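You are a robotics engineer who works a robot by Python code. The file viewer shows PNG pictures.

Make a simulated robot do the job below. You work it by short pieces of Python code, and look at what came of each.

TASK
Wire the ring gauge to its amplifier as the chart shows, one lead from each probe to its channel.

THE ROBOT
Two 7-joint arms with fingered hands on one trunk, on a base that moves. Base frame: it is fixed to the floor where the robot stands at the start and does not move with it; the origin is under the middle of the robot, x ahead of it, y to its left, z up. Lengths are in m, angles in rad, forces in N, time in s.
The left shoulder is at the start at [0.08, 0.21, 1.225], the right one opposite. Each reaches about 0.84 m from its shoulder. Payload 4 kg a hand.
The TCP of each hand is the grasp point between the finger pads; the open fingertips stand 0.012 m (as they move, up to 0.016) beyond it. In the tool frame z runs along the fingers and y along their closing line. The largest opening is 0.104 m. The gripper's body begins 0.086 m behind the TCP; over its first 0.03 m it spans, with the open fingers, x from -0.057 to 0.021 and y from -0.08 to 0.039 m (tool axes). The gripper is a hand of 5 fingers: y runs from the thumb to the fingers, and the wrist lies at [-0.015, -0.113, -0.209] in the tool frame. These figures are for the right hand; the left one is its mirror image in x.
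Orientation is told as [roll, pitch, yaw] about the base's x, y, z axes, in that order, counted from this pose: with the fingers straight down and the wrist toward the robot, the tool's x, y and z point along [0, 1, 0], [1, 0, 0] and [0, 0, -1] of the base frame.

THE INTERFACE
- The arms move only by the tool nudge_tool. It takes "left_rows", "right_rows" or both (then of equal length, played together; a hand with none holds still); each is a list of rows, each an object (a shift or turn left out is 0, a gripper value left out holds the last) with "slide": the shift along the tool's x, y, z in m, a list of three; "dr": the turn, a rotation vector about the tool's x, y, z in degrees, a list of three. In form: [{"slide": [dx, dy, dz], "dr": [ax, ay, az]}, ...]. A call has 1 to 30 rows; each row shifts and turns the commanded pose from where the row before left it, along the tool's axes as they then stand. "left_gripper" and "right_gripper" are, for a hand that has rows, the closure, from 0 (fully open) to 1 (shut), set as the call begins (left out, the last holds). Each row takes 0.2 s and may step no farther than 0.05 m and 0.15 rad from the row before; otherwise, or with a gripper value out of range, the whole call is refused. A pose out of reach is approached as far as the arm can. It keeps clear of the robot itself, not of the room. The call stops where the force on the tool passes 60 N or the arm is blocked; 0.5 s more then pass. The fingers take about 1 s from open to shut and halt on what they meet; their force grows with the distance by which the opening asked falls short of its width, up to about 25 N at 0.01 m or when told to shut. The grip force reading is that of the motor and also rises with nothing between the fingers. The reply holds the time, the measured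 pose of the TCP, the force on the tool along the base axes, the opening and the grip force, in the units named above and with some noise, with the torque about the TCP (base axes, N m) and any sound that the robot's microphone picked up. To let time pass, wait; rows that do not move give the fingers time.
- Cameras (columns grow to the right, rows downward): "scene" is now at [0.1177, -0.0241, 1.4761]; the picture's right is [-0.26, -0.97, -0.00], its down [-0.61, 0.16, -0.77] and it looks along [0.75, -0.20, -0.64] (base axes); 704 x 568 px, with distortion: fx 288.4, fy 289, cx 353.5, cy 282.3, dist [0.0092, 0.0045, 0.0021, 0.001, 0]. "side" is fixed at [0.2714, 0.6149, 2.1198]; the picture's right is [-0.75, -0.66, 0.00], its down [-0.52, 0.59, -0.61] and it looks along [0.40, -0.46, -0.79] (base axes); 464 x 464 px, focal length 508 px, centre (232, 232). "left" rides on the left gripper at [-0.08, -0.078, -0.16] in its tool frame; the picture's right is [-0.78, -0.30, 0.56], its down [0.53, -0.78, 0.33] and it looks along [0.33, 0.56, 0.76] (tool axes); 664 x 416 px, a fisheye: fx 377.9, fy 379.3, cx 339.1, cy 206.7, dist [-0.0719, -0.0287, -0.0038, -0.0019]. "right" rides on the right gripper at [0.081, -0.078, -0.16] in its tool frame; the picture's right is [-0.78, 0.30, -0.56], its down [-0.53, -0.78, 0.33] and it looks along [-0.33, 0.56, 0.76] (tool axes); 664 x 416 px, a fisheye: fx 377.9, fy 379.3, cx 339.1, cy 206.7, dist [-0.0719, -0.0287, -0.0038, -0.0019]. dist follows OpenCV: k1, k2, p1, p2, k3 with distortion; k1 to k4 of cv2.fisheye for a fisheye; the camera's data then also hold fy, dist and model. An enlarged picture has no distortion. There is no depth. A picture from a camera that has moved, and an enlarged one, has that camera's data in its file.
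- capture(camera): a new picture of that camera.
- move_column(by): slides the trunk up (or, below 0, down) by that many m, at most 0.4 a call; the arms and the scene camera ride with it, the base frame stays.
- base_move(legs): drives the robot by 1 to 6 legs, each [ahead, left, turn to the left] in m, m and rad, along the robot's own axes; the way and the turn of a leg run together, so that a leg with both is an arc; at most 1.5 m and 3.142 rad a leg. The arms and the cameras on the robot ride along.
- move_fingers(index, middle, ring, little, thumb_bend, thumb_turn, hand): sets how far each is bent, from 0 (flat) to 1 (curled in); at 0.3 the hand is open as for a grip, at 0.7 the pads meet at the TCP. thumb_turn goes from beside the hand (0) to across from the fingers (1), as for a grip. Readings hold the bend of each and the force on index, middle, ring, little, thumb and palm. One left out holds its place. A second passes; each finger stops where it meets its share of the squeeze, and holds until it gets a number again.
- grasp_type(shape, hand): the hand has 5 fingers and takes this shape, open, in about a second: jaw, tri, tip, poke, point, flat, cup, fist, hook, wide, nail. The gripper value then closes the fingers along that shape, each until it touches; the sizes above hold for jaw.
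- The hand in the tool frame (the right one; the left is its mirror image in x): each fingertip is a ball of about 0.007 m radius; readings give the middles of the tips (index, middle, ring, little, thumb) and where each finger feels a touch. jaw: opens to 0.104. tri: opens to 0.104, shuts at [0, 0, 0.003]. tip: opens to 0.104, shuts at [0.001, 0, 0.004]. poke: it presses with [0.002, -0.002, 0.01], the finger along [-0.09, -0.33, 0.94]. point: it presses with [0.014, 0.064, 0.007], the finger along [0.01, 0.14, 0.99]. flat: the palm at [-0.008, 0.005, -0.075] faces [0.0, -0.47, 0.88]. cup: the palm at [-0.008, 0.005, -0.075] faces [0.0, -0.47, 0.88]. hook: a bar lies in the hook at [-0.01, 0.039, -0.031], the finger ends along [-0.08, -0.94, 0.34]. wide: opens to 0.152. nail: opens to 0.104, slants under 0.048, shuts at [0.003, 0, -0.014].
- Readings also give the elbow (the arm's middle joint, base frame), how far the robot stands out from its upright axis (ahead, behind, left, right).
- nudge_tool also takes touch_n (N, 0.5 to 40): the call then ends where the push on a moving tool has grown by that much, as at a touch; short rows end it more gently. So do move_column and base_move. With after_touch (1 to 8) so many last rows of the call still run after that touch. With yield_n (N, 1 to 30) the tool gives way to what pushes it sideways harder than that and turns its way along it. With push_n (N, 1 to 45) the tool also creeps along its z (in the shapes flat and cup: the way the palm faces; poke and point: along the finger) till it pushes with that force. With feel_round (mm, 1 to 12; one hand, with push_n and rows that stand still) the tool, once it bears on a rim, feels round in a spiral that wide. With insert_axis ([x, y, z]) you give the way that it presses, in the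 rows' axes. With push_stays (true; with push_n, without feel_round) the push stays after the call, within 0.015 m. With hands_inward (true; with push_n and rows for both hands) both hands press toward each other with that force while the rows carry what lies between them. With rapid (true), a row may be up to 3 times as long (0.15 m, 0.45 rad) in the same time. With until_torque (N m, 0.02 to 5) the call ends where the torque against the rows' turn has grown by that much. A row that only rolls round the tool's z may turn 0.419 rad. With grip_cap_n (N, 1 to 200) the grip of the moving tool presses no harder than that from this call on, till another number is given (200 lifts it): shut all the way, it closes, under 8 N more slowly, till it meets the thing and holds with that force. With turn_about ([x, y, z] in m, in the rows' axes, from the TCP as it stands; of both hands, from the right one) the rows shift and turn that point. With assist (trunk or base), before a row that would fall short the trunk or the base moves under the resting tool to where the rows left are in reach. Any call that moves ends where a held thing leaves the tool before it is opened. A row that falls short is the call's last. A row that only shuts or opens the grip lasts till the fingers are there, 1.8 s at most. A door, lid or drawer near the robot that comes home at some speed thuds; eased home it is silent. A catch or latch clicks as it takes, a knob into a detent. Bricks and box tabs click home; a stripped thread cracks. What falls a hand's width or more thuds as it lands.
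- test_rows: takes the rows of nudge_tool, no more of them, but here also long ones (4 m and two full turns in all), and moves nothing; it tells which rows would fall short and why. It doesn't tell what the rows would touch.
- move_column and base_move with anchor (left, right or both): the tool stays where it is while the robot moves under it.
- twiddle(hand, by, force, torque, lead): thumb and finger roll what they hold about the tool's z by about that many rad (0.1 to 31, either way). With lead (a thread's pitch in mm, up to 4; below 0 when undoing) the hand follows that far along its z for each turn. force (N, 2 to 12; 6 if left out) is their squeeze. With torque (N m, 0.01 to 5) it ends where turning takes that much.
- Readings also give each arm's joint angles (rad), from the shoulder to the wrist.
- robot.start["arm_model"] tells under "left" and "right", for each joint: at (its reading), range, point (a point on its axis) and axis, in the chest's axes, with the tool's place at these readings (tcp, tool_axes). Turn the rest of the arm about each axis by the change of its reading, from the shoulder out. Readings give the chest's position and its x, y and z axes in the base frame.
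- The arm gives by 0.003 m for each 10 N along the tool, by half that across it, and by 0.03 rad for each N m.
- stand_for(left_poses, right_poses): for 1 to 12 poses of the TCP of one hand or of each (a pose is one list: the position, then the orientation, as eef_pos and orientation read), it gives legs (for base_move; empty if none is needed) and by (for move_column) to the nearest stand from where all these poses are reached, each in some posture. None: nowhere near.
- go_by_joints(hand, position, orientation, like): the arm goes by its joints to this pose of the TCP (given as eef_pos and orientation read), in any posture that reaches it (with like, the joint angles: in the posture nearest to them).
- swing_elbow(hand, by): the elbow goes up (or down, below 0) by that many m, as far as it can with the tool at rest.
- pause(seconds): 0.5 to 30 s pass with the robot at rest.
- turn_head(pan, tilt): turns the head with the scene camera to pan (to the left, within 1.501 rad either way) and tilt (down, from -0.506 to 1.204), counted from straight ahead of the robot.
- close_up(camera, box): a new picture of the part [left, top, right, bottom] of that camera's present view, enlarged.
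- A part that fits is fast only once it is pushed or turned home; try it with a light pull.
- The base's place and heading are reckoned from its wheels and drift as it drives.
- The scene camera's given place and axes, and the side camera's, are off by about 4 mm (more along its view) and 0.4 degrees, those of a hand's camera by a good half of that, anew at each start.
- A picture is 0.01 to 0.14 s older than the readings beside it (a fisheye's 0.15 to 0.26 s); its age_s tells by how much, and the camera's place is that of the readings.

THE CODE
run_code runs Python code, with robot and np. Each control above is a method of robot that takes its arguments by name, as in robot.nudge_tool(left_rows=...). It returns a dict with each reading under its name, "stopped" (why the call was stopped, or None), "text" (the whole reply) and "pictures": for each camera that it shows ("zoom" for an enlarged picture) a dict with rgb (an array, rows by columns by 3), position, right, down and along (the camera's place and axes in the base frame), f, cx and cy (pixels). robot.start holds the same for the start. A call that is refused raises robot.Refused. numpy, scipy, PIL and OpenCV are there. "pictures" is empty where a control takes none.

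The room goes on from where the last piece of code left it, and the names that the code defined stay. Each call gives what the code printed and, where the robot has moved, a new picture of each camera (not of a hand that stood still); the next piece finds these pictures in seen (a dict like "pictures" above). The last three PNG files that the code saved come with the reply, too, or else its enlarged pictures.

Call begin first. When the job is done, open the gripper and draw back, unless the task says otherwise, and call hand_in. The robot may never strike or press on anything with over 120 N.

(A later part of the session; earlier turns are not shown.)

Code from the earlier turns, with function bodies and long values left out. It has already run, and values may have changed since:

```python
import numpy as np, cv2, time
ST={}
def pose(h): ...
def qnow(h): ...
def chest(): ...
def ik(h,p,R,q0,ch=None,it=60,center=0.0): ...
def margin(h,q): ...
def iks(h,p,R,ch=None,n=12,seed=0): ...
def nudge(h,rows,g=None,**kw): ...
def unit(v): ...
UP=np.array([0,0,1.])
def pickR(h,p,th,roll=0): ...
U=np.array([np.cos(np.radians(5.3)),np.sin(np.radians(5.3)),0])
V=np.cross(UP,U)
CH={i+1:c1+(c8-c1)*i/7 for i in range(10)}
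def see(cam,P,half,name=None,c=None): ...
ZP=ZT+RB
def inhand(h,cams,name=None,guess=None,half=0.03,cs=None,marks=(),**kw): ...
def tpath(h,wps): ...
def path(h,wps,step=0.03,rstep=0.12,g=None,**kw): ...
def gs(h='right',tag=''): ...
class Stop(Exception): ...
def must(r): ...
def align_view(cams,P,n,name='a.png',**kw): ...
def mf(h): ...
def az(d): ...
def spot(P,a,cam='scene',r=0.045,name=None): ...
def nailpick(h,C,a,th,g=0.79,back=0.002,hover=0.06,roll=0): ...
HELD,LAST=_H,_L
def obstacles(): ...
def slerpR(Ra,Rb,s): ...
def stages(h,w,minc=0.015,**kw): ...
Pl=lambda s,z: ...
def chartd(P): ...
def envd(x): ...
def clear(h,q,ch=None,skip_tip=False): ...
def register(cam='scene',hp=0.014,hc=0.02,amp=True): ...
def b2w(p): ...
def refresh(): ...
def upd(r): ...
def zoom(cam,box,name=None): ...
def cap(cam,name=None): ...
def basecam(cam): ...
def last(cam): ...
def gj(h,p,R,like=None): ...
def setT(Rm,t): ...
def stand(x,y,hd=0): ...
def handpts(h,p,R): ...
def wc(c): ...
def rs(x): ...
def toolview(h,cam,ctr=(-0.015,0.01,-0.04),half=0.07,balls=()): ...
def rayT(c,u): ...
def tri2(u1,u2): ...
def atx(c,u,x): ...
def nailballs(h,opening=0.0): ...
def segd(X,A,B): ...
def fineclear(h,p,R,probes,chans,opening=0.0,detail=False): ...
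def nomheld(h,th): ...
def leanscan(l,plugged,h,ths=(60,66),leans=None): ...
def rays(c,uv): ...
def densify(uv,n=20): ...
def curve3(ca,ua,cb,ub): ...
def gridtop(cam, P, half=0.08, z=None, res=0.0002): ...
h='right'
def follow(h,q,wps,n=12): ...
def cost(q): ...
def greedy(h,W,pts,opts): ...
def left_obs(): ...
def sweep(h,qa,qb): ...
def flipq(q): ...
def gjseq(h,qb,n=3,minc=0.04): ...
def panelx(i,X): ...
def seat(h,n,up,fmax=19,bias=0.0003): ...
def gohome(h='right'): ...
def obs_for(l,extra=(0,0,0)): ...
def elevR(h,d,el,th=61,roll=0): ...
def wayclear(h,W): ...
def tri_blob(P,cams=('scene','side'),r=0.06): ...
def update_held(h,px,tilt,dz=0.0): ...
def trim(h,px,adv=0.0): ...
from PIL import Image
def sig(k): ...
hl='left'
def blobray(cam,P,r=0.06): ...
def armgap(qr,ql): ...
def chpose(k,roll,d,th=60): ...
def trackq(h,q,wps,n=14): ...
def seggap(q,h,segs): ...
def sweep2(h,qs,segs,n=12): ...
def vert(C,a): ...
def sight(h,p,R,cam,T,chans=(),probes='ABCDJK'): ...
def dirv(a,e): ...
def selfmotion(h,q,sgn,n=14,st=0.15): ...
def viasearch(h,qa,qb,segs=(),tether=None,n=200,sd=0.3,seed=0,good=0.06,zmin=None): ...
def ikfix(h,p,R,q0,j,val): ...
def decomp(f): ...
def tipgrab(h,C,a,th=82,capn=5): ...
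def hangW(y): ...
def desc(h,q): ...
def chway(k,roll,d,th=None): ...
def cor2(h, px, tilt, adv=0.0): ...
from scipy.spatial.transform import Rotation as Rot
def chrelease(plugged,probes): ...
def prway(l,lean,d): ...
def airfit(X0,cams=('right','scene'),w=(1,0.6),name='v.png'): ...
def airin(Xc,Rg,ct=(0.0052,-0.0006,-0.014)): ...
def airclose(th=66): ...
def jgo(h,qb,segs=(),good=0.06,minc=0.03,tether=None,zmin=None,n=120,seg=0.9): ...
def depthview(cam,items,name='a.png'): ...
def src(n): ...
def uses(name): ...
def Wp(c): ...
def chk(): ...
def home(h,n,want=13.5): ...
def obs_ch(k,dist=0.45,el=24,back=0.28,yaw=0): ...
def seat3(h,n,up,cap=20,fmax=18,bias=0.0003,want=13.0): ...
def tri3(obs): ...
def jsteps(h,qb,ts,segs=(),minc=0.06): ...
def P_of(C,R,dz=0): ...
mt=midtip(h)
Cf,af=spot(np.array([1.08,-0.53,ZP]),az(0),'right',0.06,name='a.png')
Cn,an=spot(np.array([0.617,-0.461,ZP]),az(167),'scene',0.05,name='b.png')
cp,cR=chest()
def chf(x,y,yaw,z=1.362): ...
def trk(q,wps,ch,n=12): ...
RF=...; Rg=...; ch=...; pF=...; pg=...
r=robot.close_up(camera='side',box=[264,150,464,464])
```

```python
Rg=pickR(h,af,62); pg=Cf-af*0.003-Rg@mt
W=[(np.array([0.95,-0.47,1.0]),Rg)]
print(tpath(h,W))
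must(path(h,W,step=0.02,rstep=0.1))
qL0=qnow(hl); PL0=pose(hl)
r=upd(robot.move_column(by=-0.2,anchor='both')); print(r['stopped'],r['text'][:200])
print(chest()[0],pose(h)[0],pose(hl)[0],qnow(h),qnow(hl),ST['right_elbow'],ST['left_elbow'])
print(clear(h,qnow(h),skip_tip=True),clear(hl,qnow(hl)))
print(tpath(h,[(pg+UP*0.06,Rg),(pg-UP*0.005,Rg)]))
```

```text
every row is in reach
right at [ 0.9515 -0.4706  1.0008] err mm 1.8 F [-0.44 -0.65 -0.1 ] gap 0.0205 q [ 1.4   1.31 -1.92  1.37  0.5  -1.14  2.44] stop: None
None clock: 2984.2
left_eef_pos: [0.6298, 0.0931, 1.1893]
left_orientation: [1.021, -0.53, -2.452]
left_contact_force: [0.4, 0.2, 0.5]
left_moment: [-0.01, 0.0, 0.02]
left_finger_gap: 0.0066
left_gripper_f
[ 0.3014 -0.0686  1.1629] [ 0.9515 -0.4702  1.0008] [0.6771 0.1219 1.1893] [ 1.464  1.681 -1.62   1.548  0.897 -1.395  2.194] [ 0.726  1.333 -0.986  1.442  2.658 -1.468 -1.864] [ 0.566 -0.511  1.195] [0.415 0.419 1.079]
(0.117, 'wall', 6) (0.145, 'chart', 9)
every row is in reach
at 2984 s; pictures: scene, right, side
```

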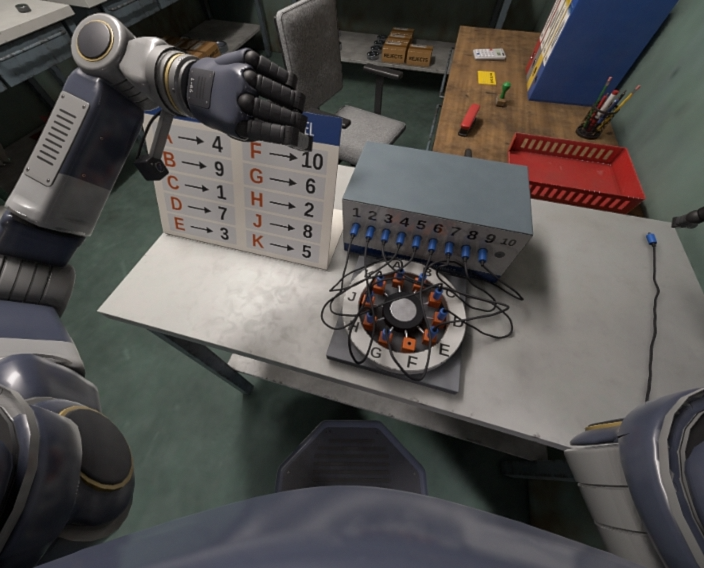

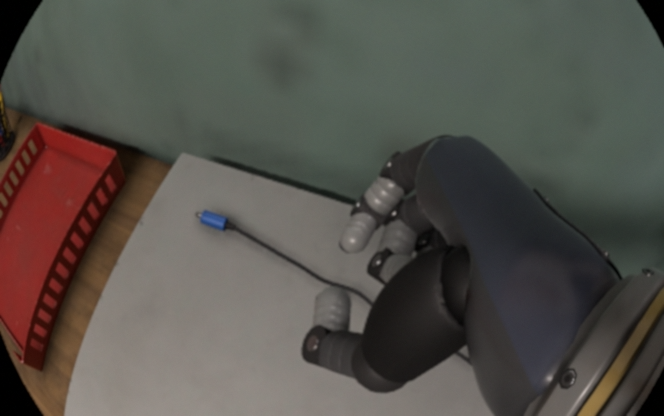

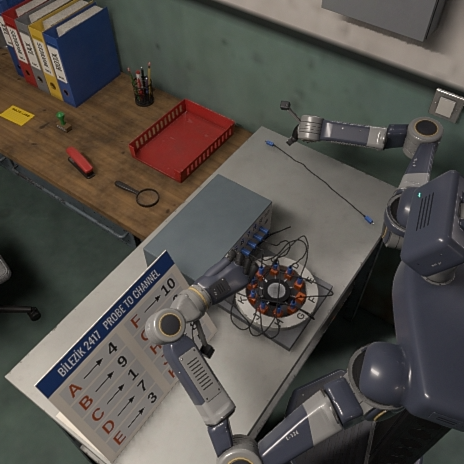

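```python
basecam('right')
Cf,af=spot(Cf,af,'right',0.05)
Rg=pickR(h,af,62); pg=Cf-af*0.003-Rg@mt
must(path(h,[(pg+UP*0.07-af*0.02,Rg)],step=0.02,rstep=0.1))
print(ST['right_elbow'],clear(h,qnow(h),skip_tip=True))
try:
    nailpick(h,Cf,af,62,back=0.003,hover=0.05)
    nudge(h,[{}]*3,g=1.0,grip_cap_n=25); gs(h)
    basecam('right'); inhand(h,['right'],name='a.png')
except Stop as e: print('STOP',e)
print(mf(h),qnow(h))
```

```text
spot [ 1.0873 -0.5352  0.8575] az 6 [(232, 0.68)] others []
right at [ 1.0695 -0.5365  0.9154] err mm 2.1 F [ 0.22 -0.18  0.2 ] gap 0.0205 q [ 1.13  1.47 -1.66  0.78  0.84 -1.03  1.91] stop: None
[ 0.65  -0.462  1.134] (0.055, 'wall', 0)
right at [ 1.0881 -0.5351  0.8586] err mm 0.7 F [-0.1  -0.01 -0.3 ] gap 0.0219 q [ 1.02  1.38 -1.7   0.57  0.84 -0.89  1.9 ] stop: None
refine [ 1.0856 -0.5341  0.8574] az 6 [(170, 0.64)] shift mm 2.0
landed tips z 0.8569 0.8574 [0.3, 0.0, 0.0, 0.1, 0.8, 0.0] touch
shut gap 0.0093 f [6.8, 0.0, 0.0, 0.0, 5.2, 0.0] tips [ 0.004   0.0109 -0.0142] [ 0.0034 -0.0139 -0.0165] touch [[0.0023, 0.0082, -0.0125], None, None, None, [0.002, -0.0079, -0.0134]] 
lift gap 0.0087 f [4.3, 0.0, 0.1, 0.0, 4.5, 0.1] tips [ 0.0043  0.01   -0.0138] [ 0.0033 -0.0135 -0.0147] touch [[0.0038, 0.0047, -0.0133], None, None, None, [0.0018, -0.0082, -0.0137]] 
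 gap 0.0072 f [9.7, 0.0, 0.0, 0.1, 9.6, 0.0] tips [ 0.0035  0.01   -0.0133] [ 0.0029 -0.0137 -0.0147] touch [[0.0037, 0.0052, -0.0136], None, None, None, [0.0022, -0.0077, -0.0137]] 
in hand [ 0.0054 -0.0019 -0.0107] [ 0.9108 -0.0538  0.4092] theta 65.8 [(96, 0.97)] offs mm [array([0., 0., 0.])]
[-0.03  0.2  -0.41] [ 1.018  1.375 -1.684  0.571  0.829 -0.902  1.902]
at 2996 s; pictures: scene, right, side, a.png
```

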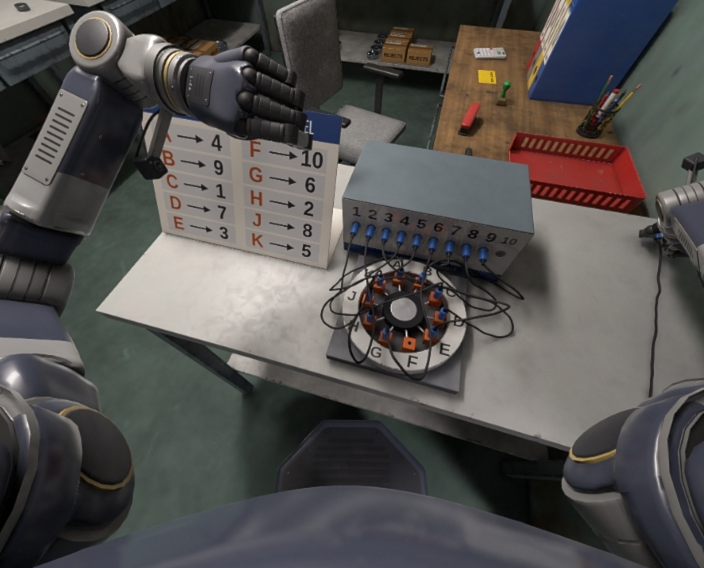

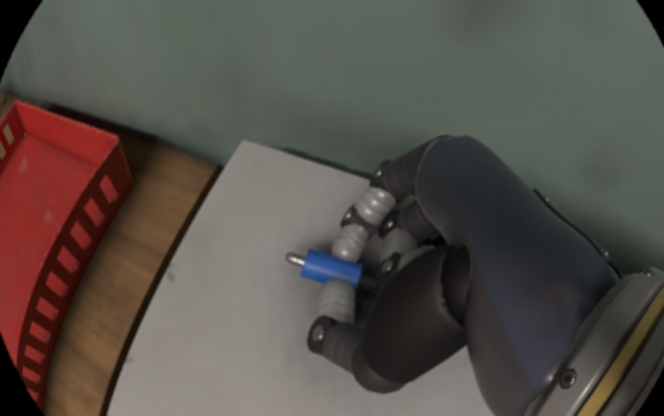

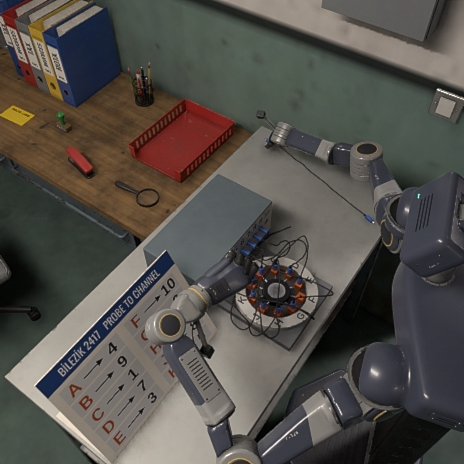

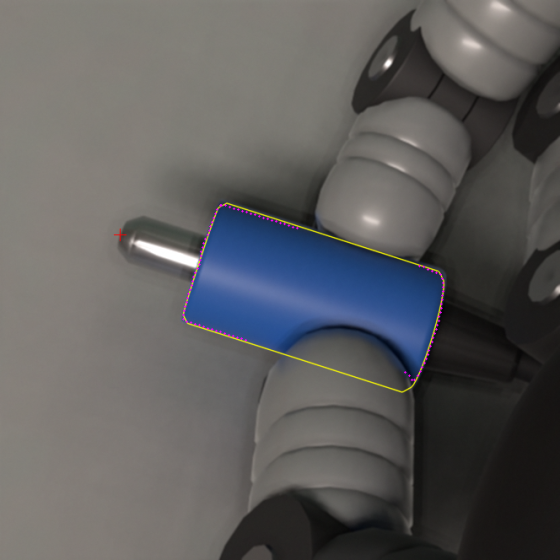

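```python
p,R=pose(h)
W=[(p+UP*0.05+np.array([-0.005,0.01,0]),R),(np.array([1.04,-0.47,1.0]),R),(np.array([0.97,-0.39,1.06]),R)]
print(tpath(h,W))
must(path(h,W,step=0.012,touch_n=3)); gs(h)
Cn,an=spot(Cn,an,'side',0.06)
r=upd(robot.move_column(by=0.2,anchor='both')); print(r['stopped'])
print(chest()[0],pose(h)[0],pose(hl)[0],qnow(h),qnow(hl)); gs(h)
```

```text
every row is in reach
right at [ 0.9713 -0.3869  1.0593] err mm 3.4 F [ 0.   0.  -0.8] gap 0.0069 q [ 1.26  1.78 -1.51  1.51  0.99 -1.6   2.23] stop: None
 gap 0.0069 f [9.5, 0.0, 0.1, 0.0, 9.4, 0.0] tips [ 0.0035  0.01   -0.0133] [ 0.004  -0.0134 -0.0142] touch [[0.0046, 0.0052, -0.0121], None, None, None, [0.0035, -0.0081, -0.0143]] 
spot [ 0.6117 -0.506   0.8575] az 168 [(230, 0.81)] others []
None
[ 0.3025 -0.0697  1.3584] [ 0.9701 -0.3875  1.0582] [0.6764 0.1207 1.1866] [ 1.225  1.428 -1.847  1.468  0.644 -1.354  2.494] [ 0.819  0.948 -1.244  1.391  2.403 -1.56  -2.246]
 gap 0.0068 f [9.5, 0.0, 0.0, 0.1, 9.5, 0.0] tips [ 0.0035  0.01   -0.0133] [ 0.004  -0.0134 -0.0142] touch [[0.0049, 0.005, -0.0127], None, None, None, [0.003, -0.0076, -0.0139]]
at 3012 s; pictures: scene, right, side, 4229_zoom.png
```

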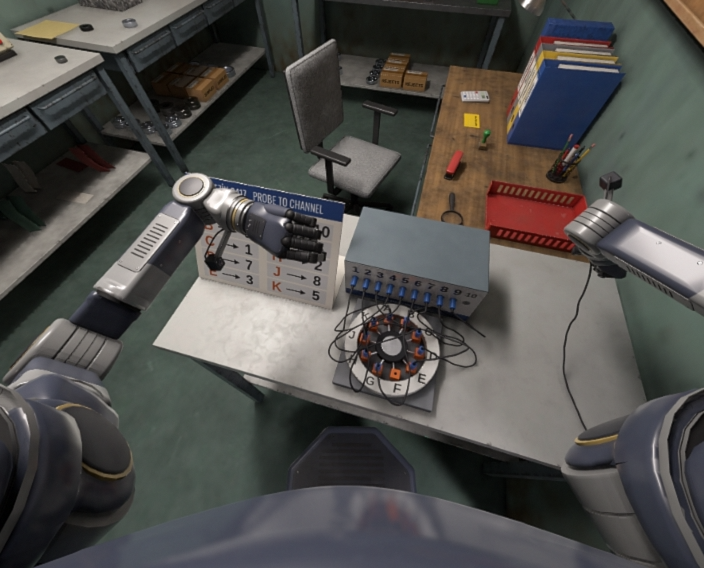

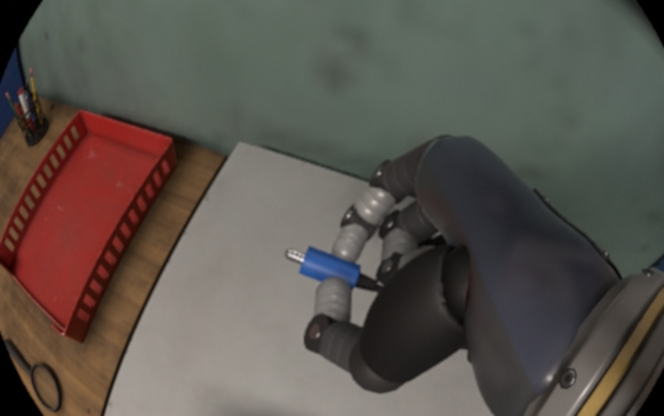

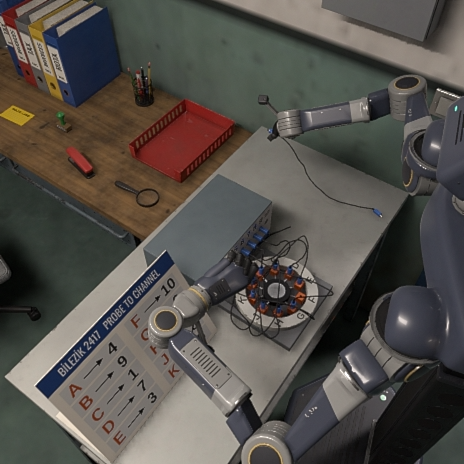

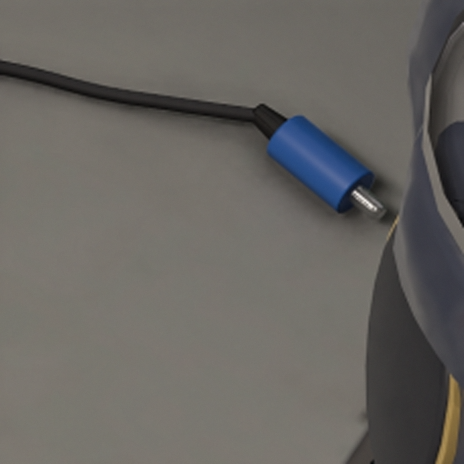

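```python
p,R=pose(h)
Ru=Rot.from_rotvec(-V*np.radians(28)).as_matrix()@R
print(Ru@HELD[h][1])
W=[(np.array([0.93,-0.31,1.16]),slerpR(R,Ru,0.6)),(np.array([0.87,-0.24,1.26]),Ru)]
t=tpath(h,W); print(t); r=trackq(h,qnow(h),W); print(r,[clear(h,q) for q in r[0]] if r[0] else None, [armgap(q,qnow(hl)) for q in r[0]] if r[0] else None)
if 'every' in t:
    must(path(h,W,step=0.012,touch_n=3)); gs(h)
try: Cn,an=spot(Cn+np.array([0.03,0.03,0]),an,'side',0.09)
except Exception as e: print(e)
```

```text
[0.8384 0.1364 0.5278]
every row is in reach
([array([ 1.07,  0.68, -1.02,  1.89, -0.25, -1.74,  2.  ]), array([-0.08,  0.52,  0.08,  2.16, -0.9 , -1.74,  1.57])], 0.24) [(0.181, 'amp', 0), (0.129, 'ring', 7)] [np.float64(0.301), np.float64(0.238)]
right at [ 0.8727 -0.2406  1.2599] err mm 2.8 F [-0.18 -0.22 -0.2 ] gap 0.0069 q [ 1.08  1.61 -1.56  2.17  0.56 -2.01  3.01] stop: None
 gap 0.0069 f [10.1, 0.0, 0.1, 0.0, 9.8, 0.0] tips [ 0.0026  0.0097 -0.0131] [ 0.0023 -0.0133 -0.0147] touch [[0.0035, 0.0047, -0.0138], None, None, None, [0.0036, -0.0074, -0.0138]] 
list index out of range
at 3024 s; pictures: scene, right, side, 4236_zoom.png
```

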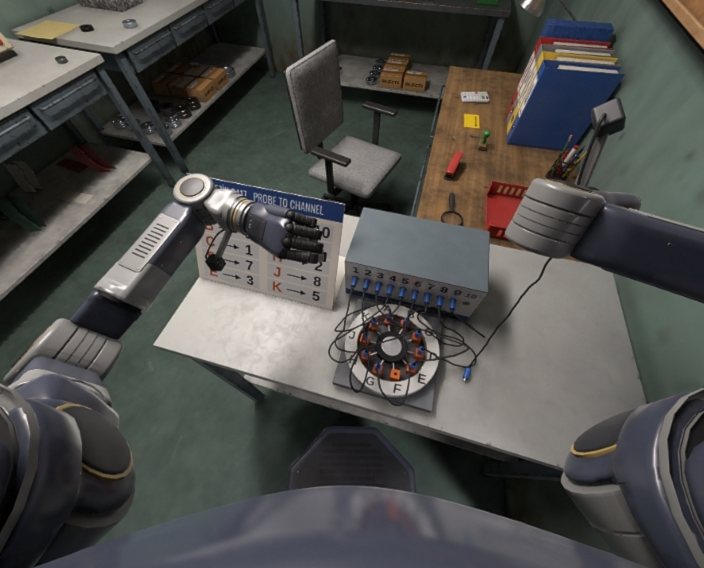

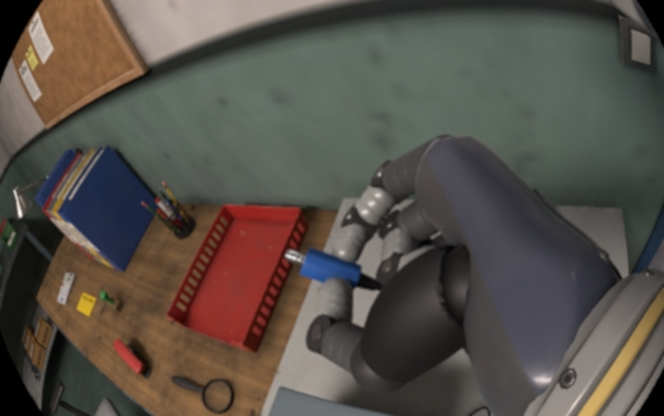

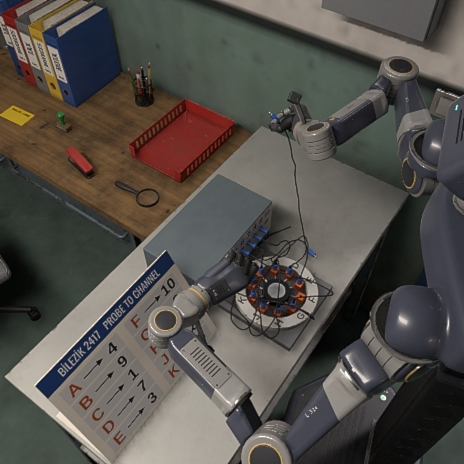

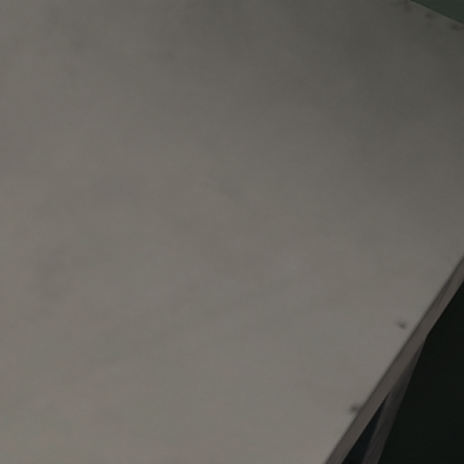

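```python
for c in ['side','scene']: basecam(c)
c=see('scene',np.array([0.70,-0.24,0.92]),0.14,name='a.png')
c=see('side',np.array([0.70,-0.24,0.92]),0.14,name='b.png')
print(tri_blob(np.array([0.66,-0.24,ZP]),r=0.04))
```

```text
blob [ 0.6814 -0.2316  0.8577] miss mm [np.float64(0.9), np.float64(0.9)]
[ 0.6814 -0.2316  0.8577]
at 3024 s; pictures: a.png, b.png
```

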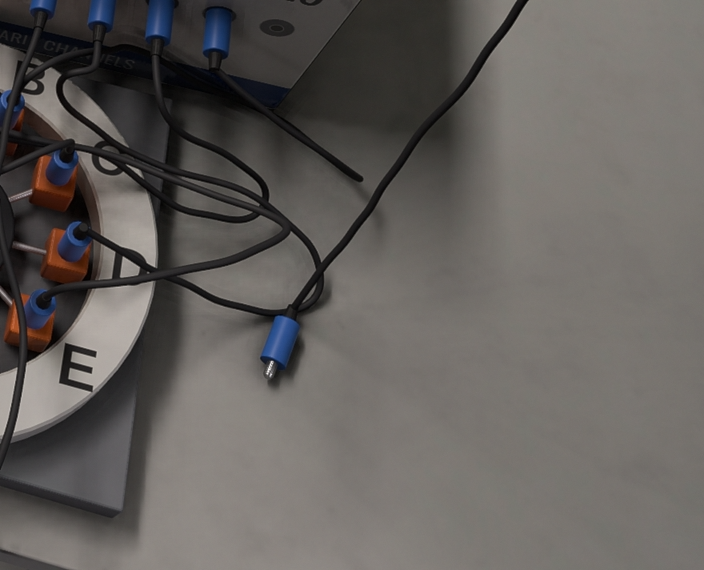

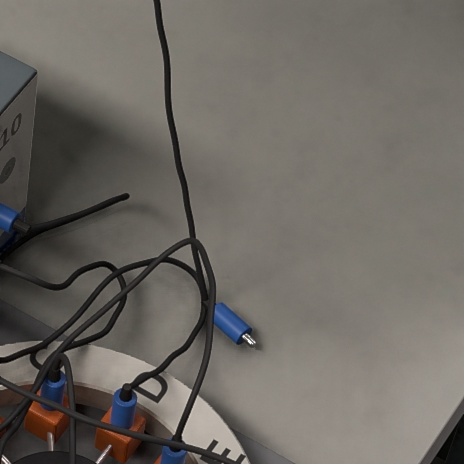

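```python
p,Rc=pose(h)
W=[(np.array([0.90,-0.36,1.235]),Rc)]
t=tpath(h,W); print(t)
if 'every' in t:
    must(path(h,W,step=0.008,touch_n=3)); gs(h)
robot.pause(seconds=1)
for c in ['side','scene']: basecam(c)
print(tri_blob(np.array([0.68,-0.32,ZP]),r=0.1))
```

```text
every row is in reach
right at [ 0.8961 -0.3602  1.2358] err mm 4.0 F [-0.39  0.87 -0.3 ] gap 0.0069 q [ 1.54  1.4  -1.57  2.12  0.32 -1.61  2.68] stop: None
 gap 0.0069 f [10.2, 0.0, 0.1, 0.0, 10.1, 0.1] tips [ 0.0026  0.0097 -0.0131] [ 0.0042 -0.013  -0.0149] touch [[0.0028, 0.0049, -0.0126], None, None, None, [0.0028, -0.0074, -0.0142]] 
blob [ 0.6699 -0.3069  0.8566] miss mm [np.float64(0.3), np.float64(0.3)]
[ 0.6699 -0.3069  0.8566]
at 3031 s; pictures: scene, right, side, 4258_zoom.png, 4261_zoom.png
```

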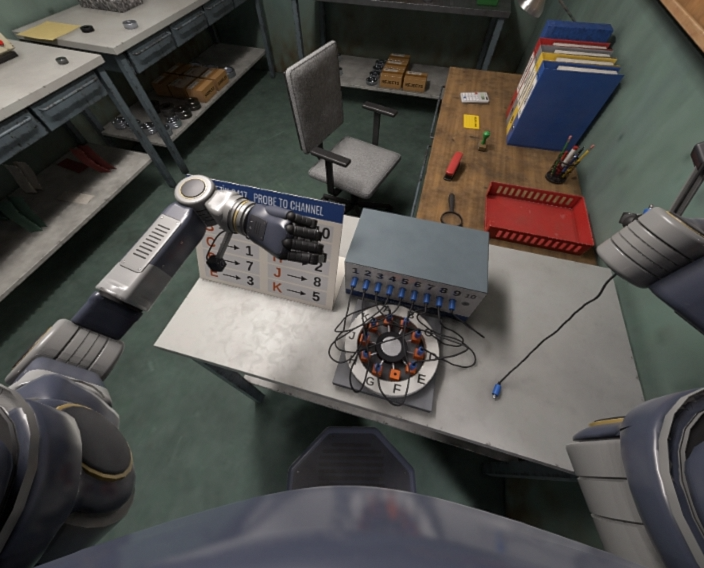

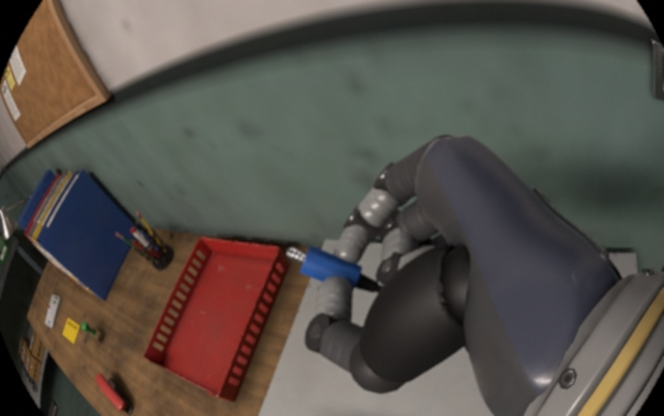

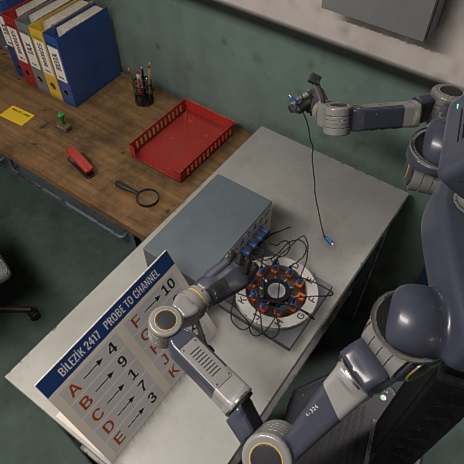

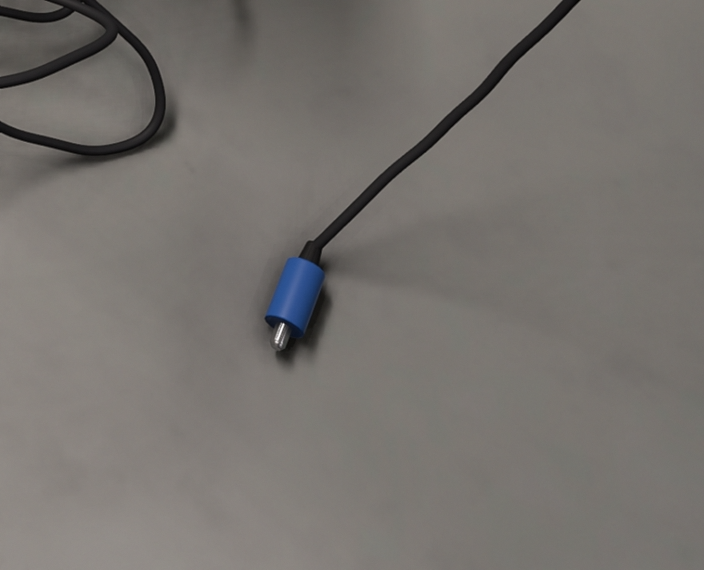

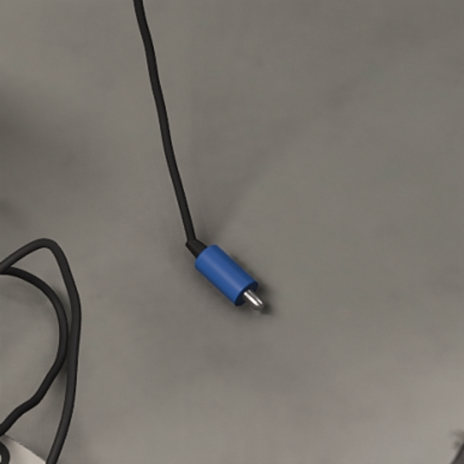

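```python
p,Rc=pose(h)
basecam('right'); inhand(h,['right'])
pk,Rk=chway(10,28,0.013)
W=[(np.array([0.97,-0.39,1.12]),slerpR(Rc,R,0.6)),(np.array([0.98,-0.38,1.02]),R),(np.array([0.88,-0.33,0.99]),slerpR(R,Rk,0.6))]
W3=[(np.array([0.80,-0.28,0.98]),Rk),(pk-U*0.012+UP*0.03-V*0.035,Rk),(pk,Rk)]
t=tpath(h,W+W3); print(t)
r=trackq(h,qnow(h),W+W3); print([clear(h,q) for q in r[0]] if r[0] else r)
if 'every' in t:
    must(path(h,W,step=0.012,touch_n=3)); gs(h)
robot.pause(seconds=0.5)
```

```text
in hand [ 0.0064 -0.0013 -0.0098] [0.9217 0.0238 0.3873] theta 67.2 [(109, 0.96)] offs mm [array([0., 0., 0.])]
every row is in reach
[(0.196, 'table', 7), (0.139, 'amp', 8), (0.098, 'amp', 2), (0.066, 'amp', 0), (0.04, 'amp', 0), (0.028, 'amp', 0)]
right at [ 0.8811 -0.3288  0.9893] err mm 1.8 F [-1.15  0.49 -1.5 ] gap 0.0072 q [ 1.47  1.14 -1.82  1.71  0.56 -1.34  2.46] stop: None
 gap 0.0072 f [9.5, 0.1, 0.1, 0.0, 9.2, 0.1] tips [ 0.0039  0.0087 -0.0136] [ 0.0056 -0.0138 -0.015 ] touch [[0.0041, 0.0043, -0.0126], None, None, None, [0.0045, -0.008, -0.0137]]
at 3047 s; pictures: scene, right, side, 4265_zoom.png
```

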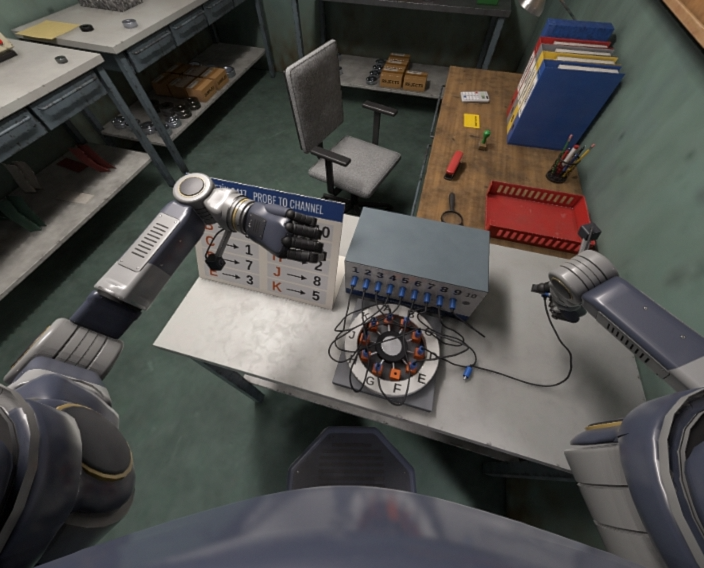

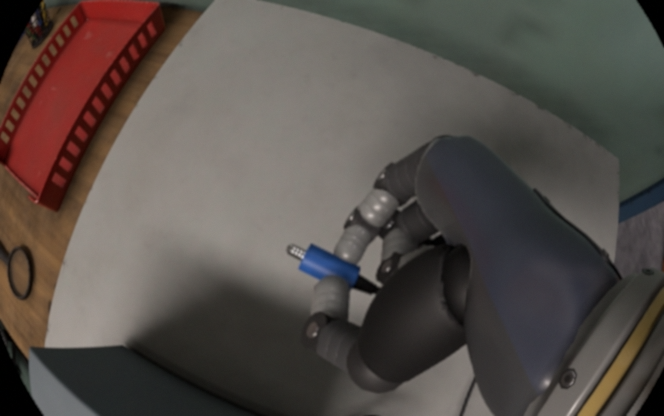

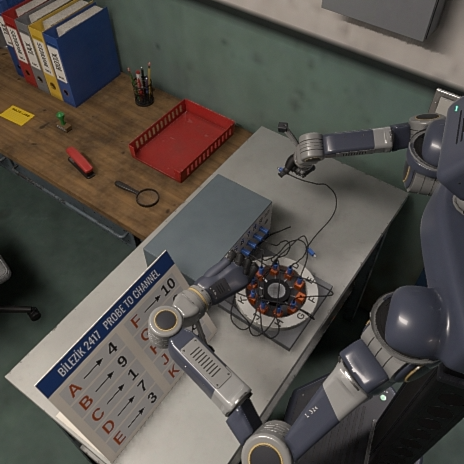

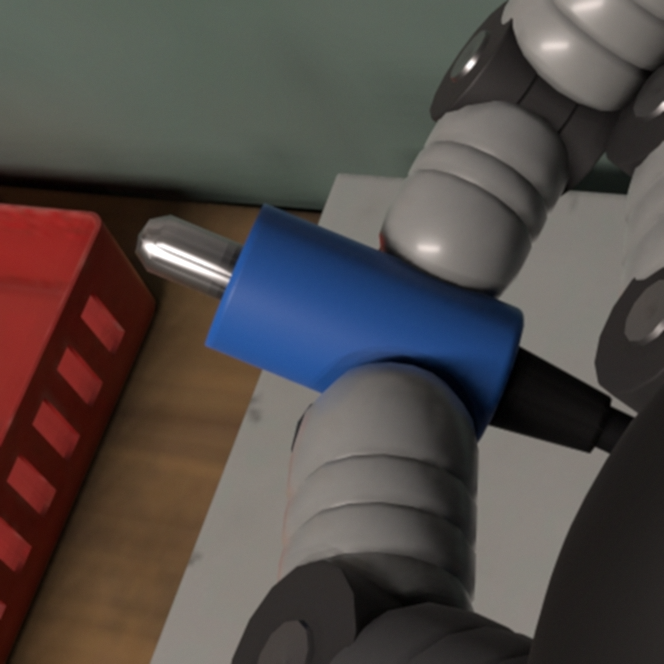

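```python
nudge(h,[{}]*3,g=1.0,grip_cap_n=200); gs(h)
basecam('right'); inhand(h,['right'],name='a.png')
pk,Rk=chway(10,28,0.013)
ps,_=chway(10,28,-0.0093)
print(fineclear(h,ps,Rk,'ABCDEGHJK',range(1,10),0.0,detail=True))
W3=[(np.array([0.80,-0.28,0.98]),Rk),(pk-U*0.012+UP*0.03-V*0.035,Rk),(pk,Rk)]
print(tpath(h,W3))
```

```text
gap 0.0074 f [10.4, 0.1, 0.0, 0.0, 10.0, 0.0] tips [ 0.0038  0.0092 -0.0136] [ 0.0056 -0.0138 -0.015 ] touch [[0.0043, 0.0052, -0.0123], None, None, None, [0.0042, -0.0079, -0.015]] 
in hand [ 0.0098 -0.0015 -0.0172] [0.8637 0.0071 0.5039] theta 59.7 [(141, 0.35)] offs mm [array([0., 0., 0.])]
[(-0.0005, 9, 4), (0.0081, 'amp', 0), (0.025, 8, 4), (0.0561, 7, 4)]
every row is in reach
at 3048 s; pictures: scene, side, a.png
```

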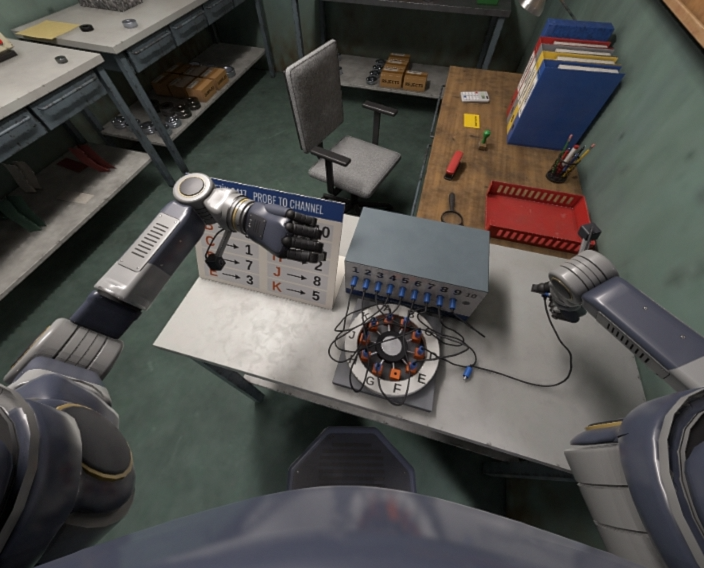

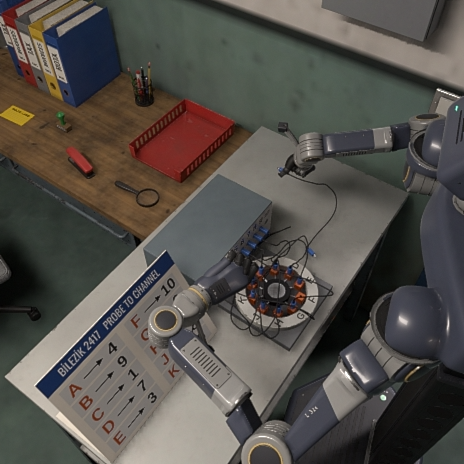

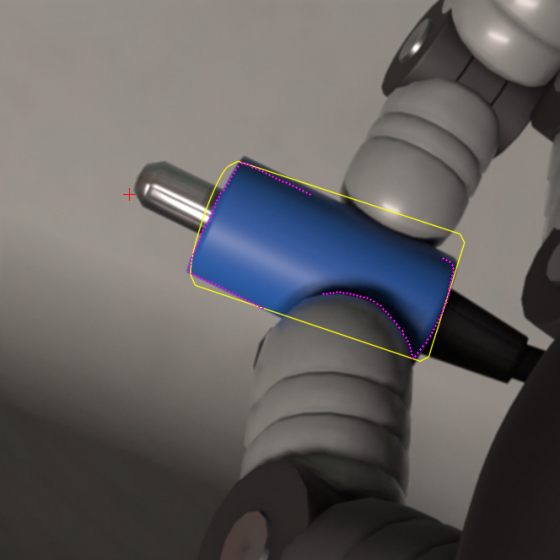

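```python
inhand(h,['right'],guess=(np.array([0.0075,-0.001,-0.0098]),unit(np.array([0.91,0.11,0.39]))),name='a.png')
pk,Rk=chway(10,28,0.013)
ps,_=chway(10,28,-0.0093)
print(fineclear(h,ps,Rk,'ABCDEGHJK',range(1,10),0.0,detail=True))
for rl in (28,34,40):
    ps,Rs=chway(10,rl,-0.0093); print(rl,fineclear(h,ps,Rs,'ABCDEGHJK',range(1,10),0.0,detail=True)[:2],fineclear(h,ps,Rs,'ABCDEGHJK',range(1,10),0.02))
W3=[(np.array([0.80,-0.28,0.98]),Rk),(pk-U*0.012+UP*0.03-V*0.035,Rk),(pk,Rk)]
print(tpath(h,W3))
```

```text
in hand [ 0.01   -0.0015 -0.0173] [0.8629 0.0034 0.5054] theta 59.6 [(141, 0.33)] offs mm [array([0., 0., 0.])]
[(-0.0007, 9, 4), (0.0082, 'amp', 0), (0.0249, 8, 4), (0.0559, 7, 4)]
28 [(-0.0007, 9, 4), (0.0082, 'amp', 0)] (-0.0026, 9, 4)
34 [(0.0016, 9, 4), (0.0082, 'amp', 0)] (0.0001, 9, 4)
40 [(0.0041, 9, 4), (0.0082, 'amp', 0)] (0.0024, 9, 4)
every row is in reach
at 3048 s; pictures: scene, side, a.png
```

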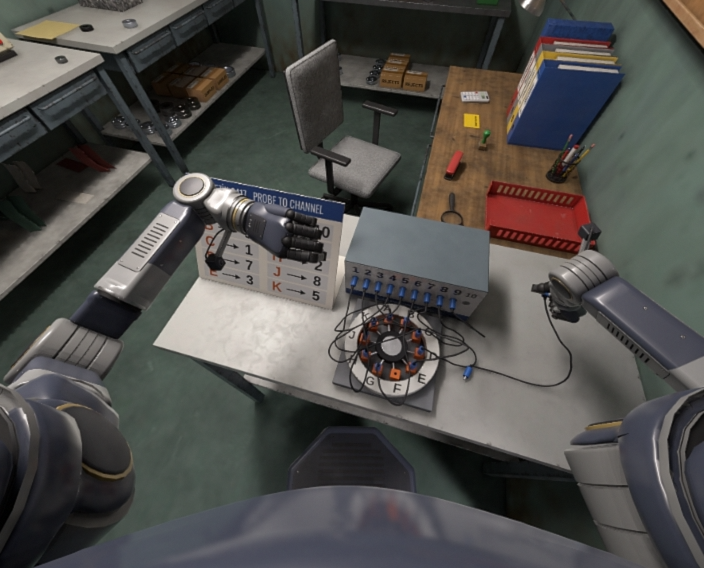

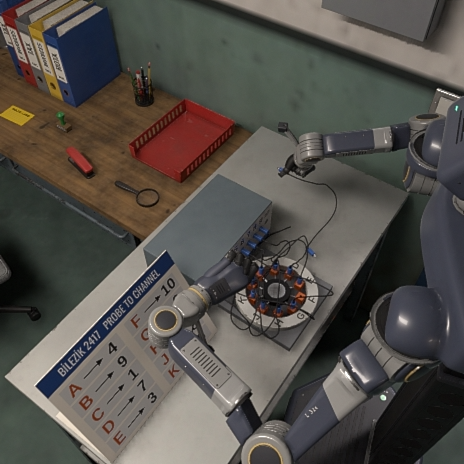

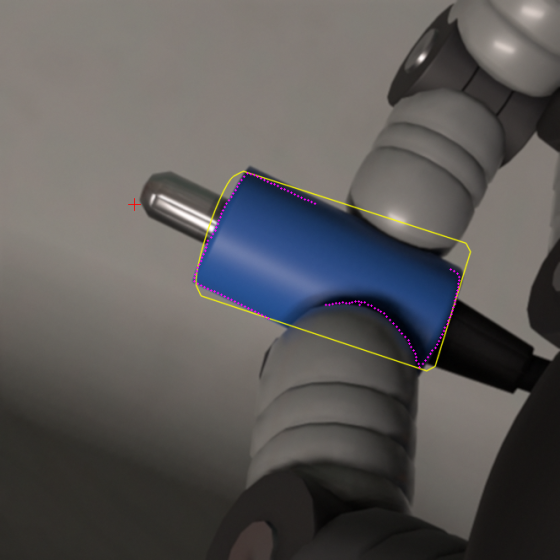

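```python
HELD[h]=(np.array([0.0072,-0.001,-0.0098]),unit(np.array([0.915,0.08,0.39])))
pk,Rk=chway(10,32,0.014)
ps,Rs=chway(10,32,-0.0093); print(fineclear(h,ps,Rs,'ABCDEGHJK',range(1,10),0.0,detail=True))
W3=[(np.array([0.80,-0.28,0.985]),Rk),(pk-U*0.012+UP*0.03-V*0.035,Rk)]
print(tpath(h,W3+[(pk,Rk)]))
try:
    must(path(h,W3,step=0.008,rstep=0.06,touch_n=3)); gs(h)
except Stop as e: print('STOP',e)
H0=HELD[h]
basecam('right'); inhand(h,['right'],name='a.png')
```

```text
[(0.007, 'amp', 0), (0.0098, 9, 4), (0.0346, 8, 4), (0.0644, 7, 4)]
every row is in reach
right at [ 0.7745 -0.2145  0.9645] err mm 2.2 F [ 0.01 -0.1  -0.2 ] gap 0.007 q [ 1.68  0.92 -2.05  2.01  0.44 -1.31  2.59] stop: None
 gap 0.007 f [10.5, 0.1, 0.0, 0.0, 10.4, 0.1] tips [ 0.0037  0.0098 -0.0136] [ 0.0031 -0.0127 -0.015 ] touch [[0.0031, 0.0044, -0.0127], None, None, None, [0.0028, -0.0085, -0.0136]] 
in hand [ 0.0051 -0.001  -0.01  ] [ 0.9424 -0.0306  0.3332] theta 70.5 [(93, 0.96)] offs mm [array([0., 0., 0.])]
at 3056 s; pictures: scene, right, side, a.png
```

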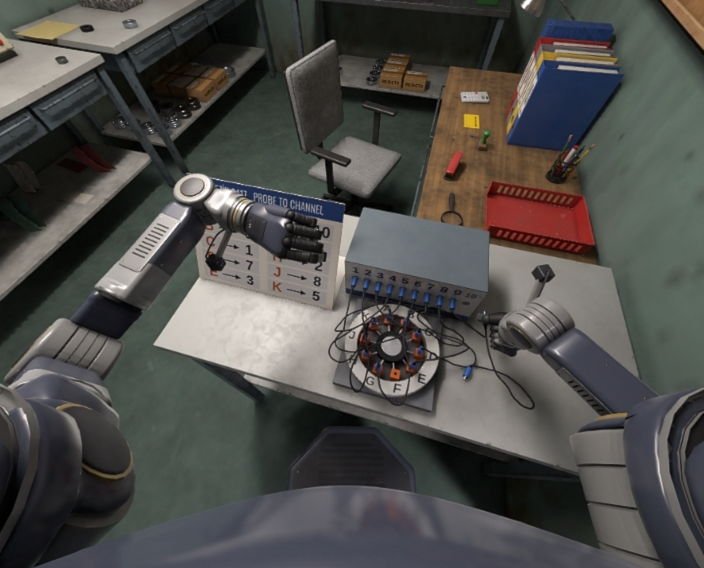

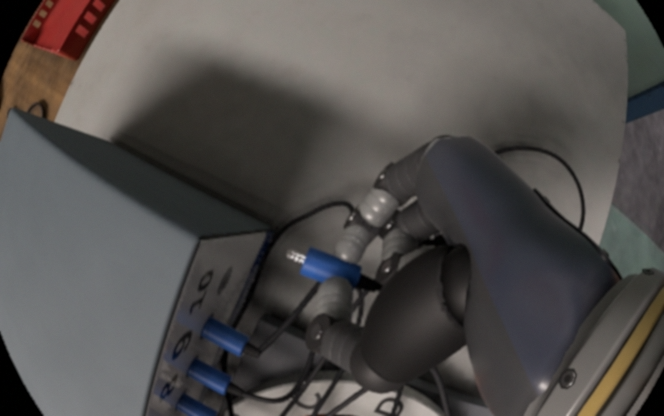

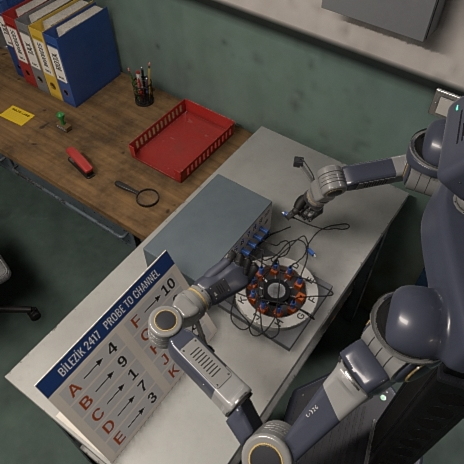

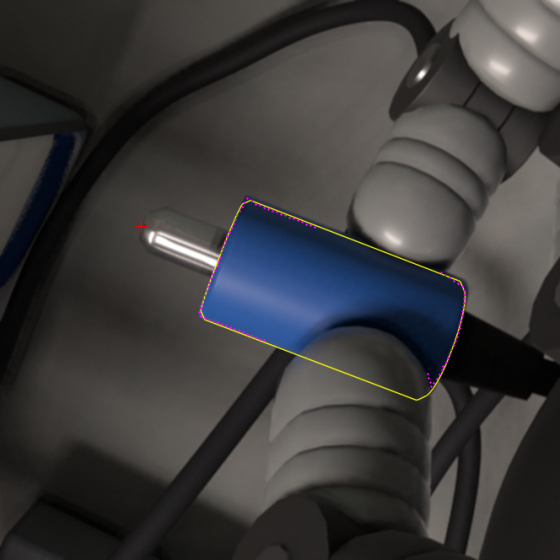

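```python
HELD[h]=(np.array([0.0055,-0.001,-0.010]),unit(np.array([0.925,-0.03,0.375])))
pk,Rk=chway(10,30,0.013)
try:
    must(path(h,[(pk-U*0.004+UP*0.008-V*0.01,Rk),(pk,Rk)],step=0.006,rstep=0.06,touch_n=3)); gs(h)
    po,Ro=obs_ch(10,0.56,25,0.33,0)
    print(tpath(hl,[(po,Ro)]),po,pose(hl)[0])
    must(path(hl,[(po,Ro)],step=0.01))
except Stop as e: print('STOP',e)
robot.pause(seconds=0.6)
for c in ['right','left','side']: basecam(c)
align_view(['right','left','side'],CH[10],-U)
```

```text
right at [ 0.7871 -0.1773  0.9332] err mm 0.7 F [-0.18 -0.22 -0.6 ] gap 0.007 q [ 1.45  0.74 -1.93  1.86  0.36 -1.48  2.66] stop: None
 gap 0.007 f [10.2, 0.0, 0.0, 0.0, 10.0, 0.0] tips [ 0.0037  0.0098 -0.0136] [ 0.0031 -0.0127 -0.015 ] touch [[0.0039, 0.0049, -0.0135], None, None, None, [0.0031, -0.0076, -0.0139]] 
every row is in reach [0.674 0.105 1.195] [0.6783 0.1208 1.1866]
left at [0.6735 0.1047 1.1954] err mm 0.7 F [ 0.11 -0.09 -0.4 ] gap 0.0066 q [ 0.81  0.94 -1.24  1.45  2.39 -1.52 -2.21] stop: None
panel width 641 20 px/mm; e [array([-0.1014,  0.9897,  0.1015]), array([-0.0427,  0.417 , -0.9079]), array([-0.083 ,  0.8099, -0.5807])]
at 3060 s; pictures: scene, right, left, side, a.png
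```

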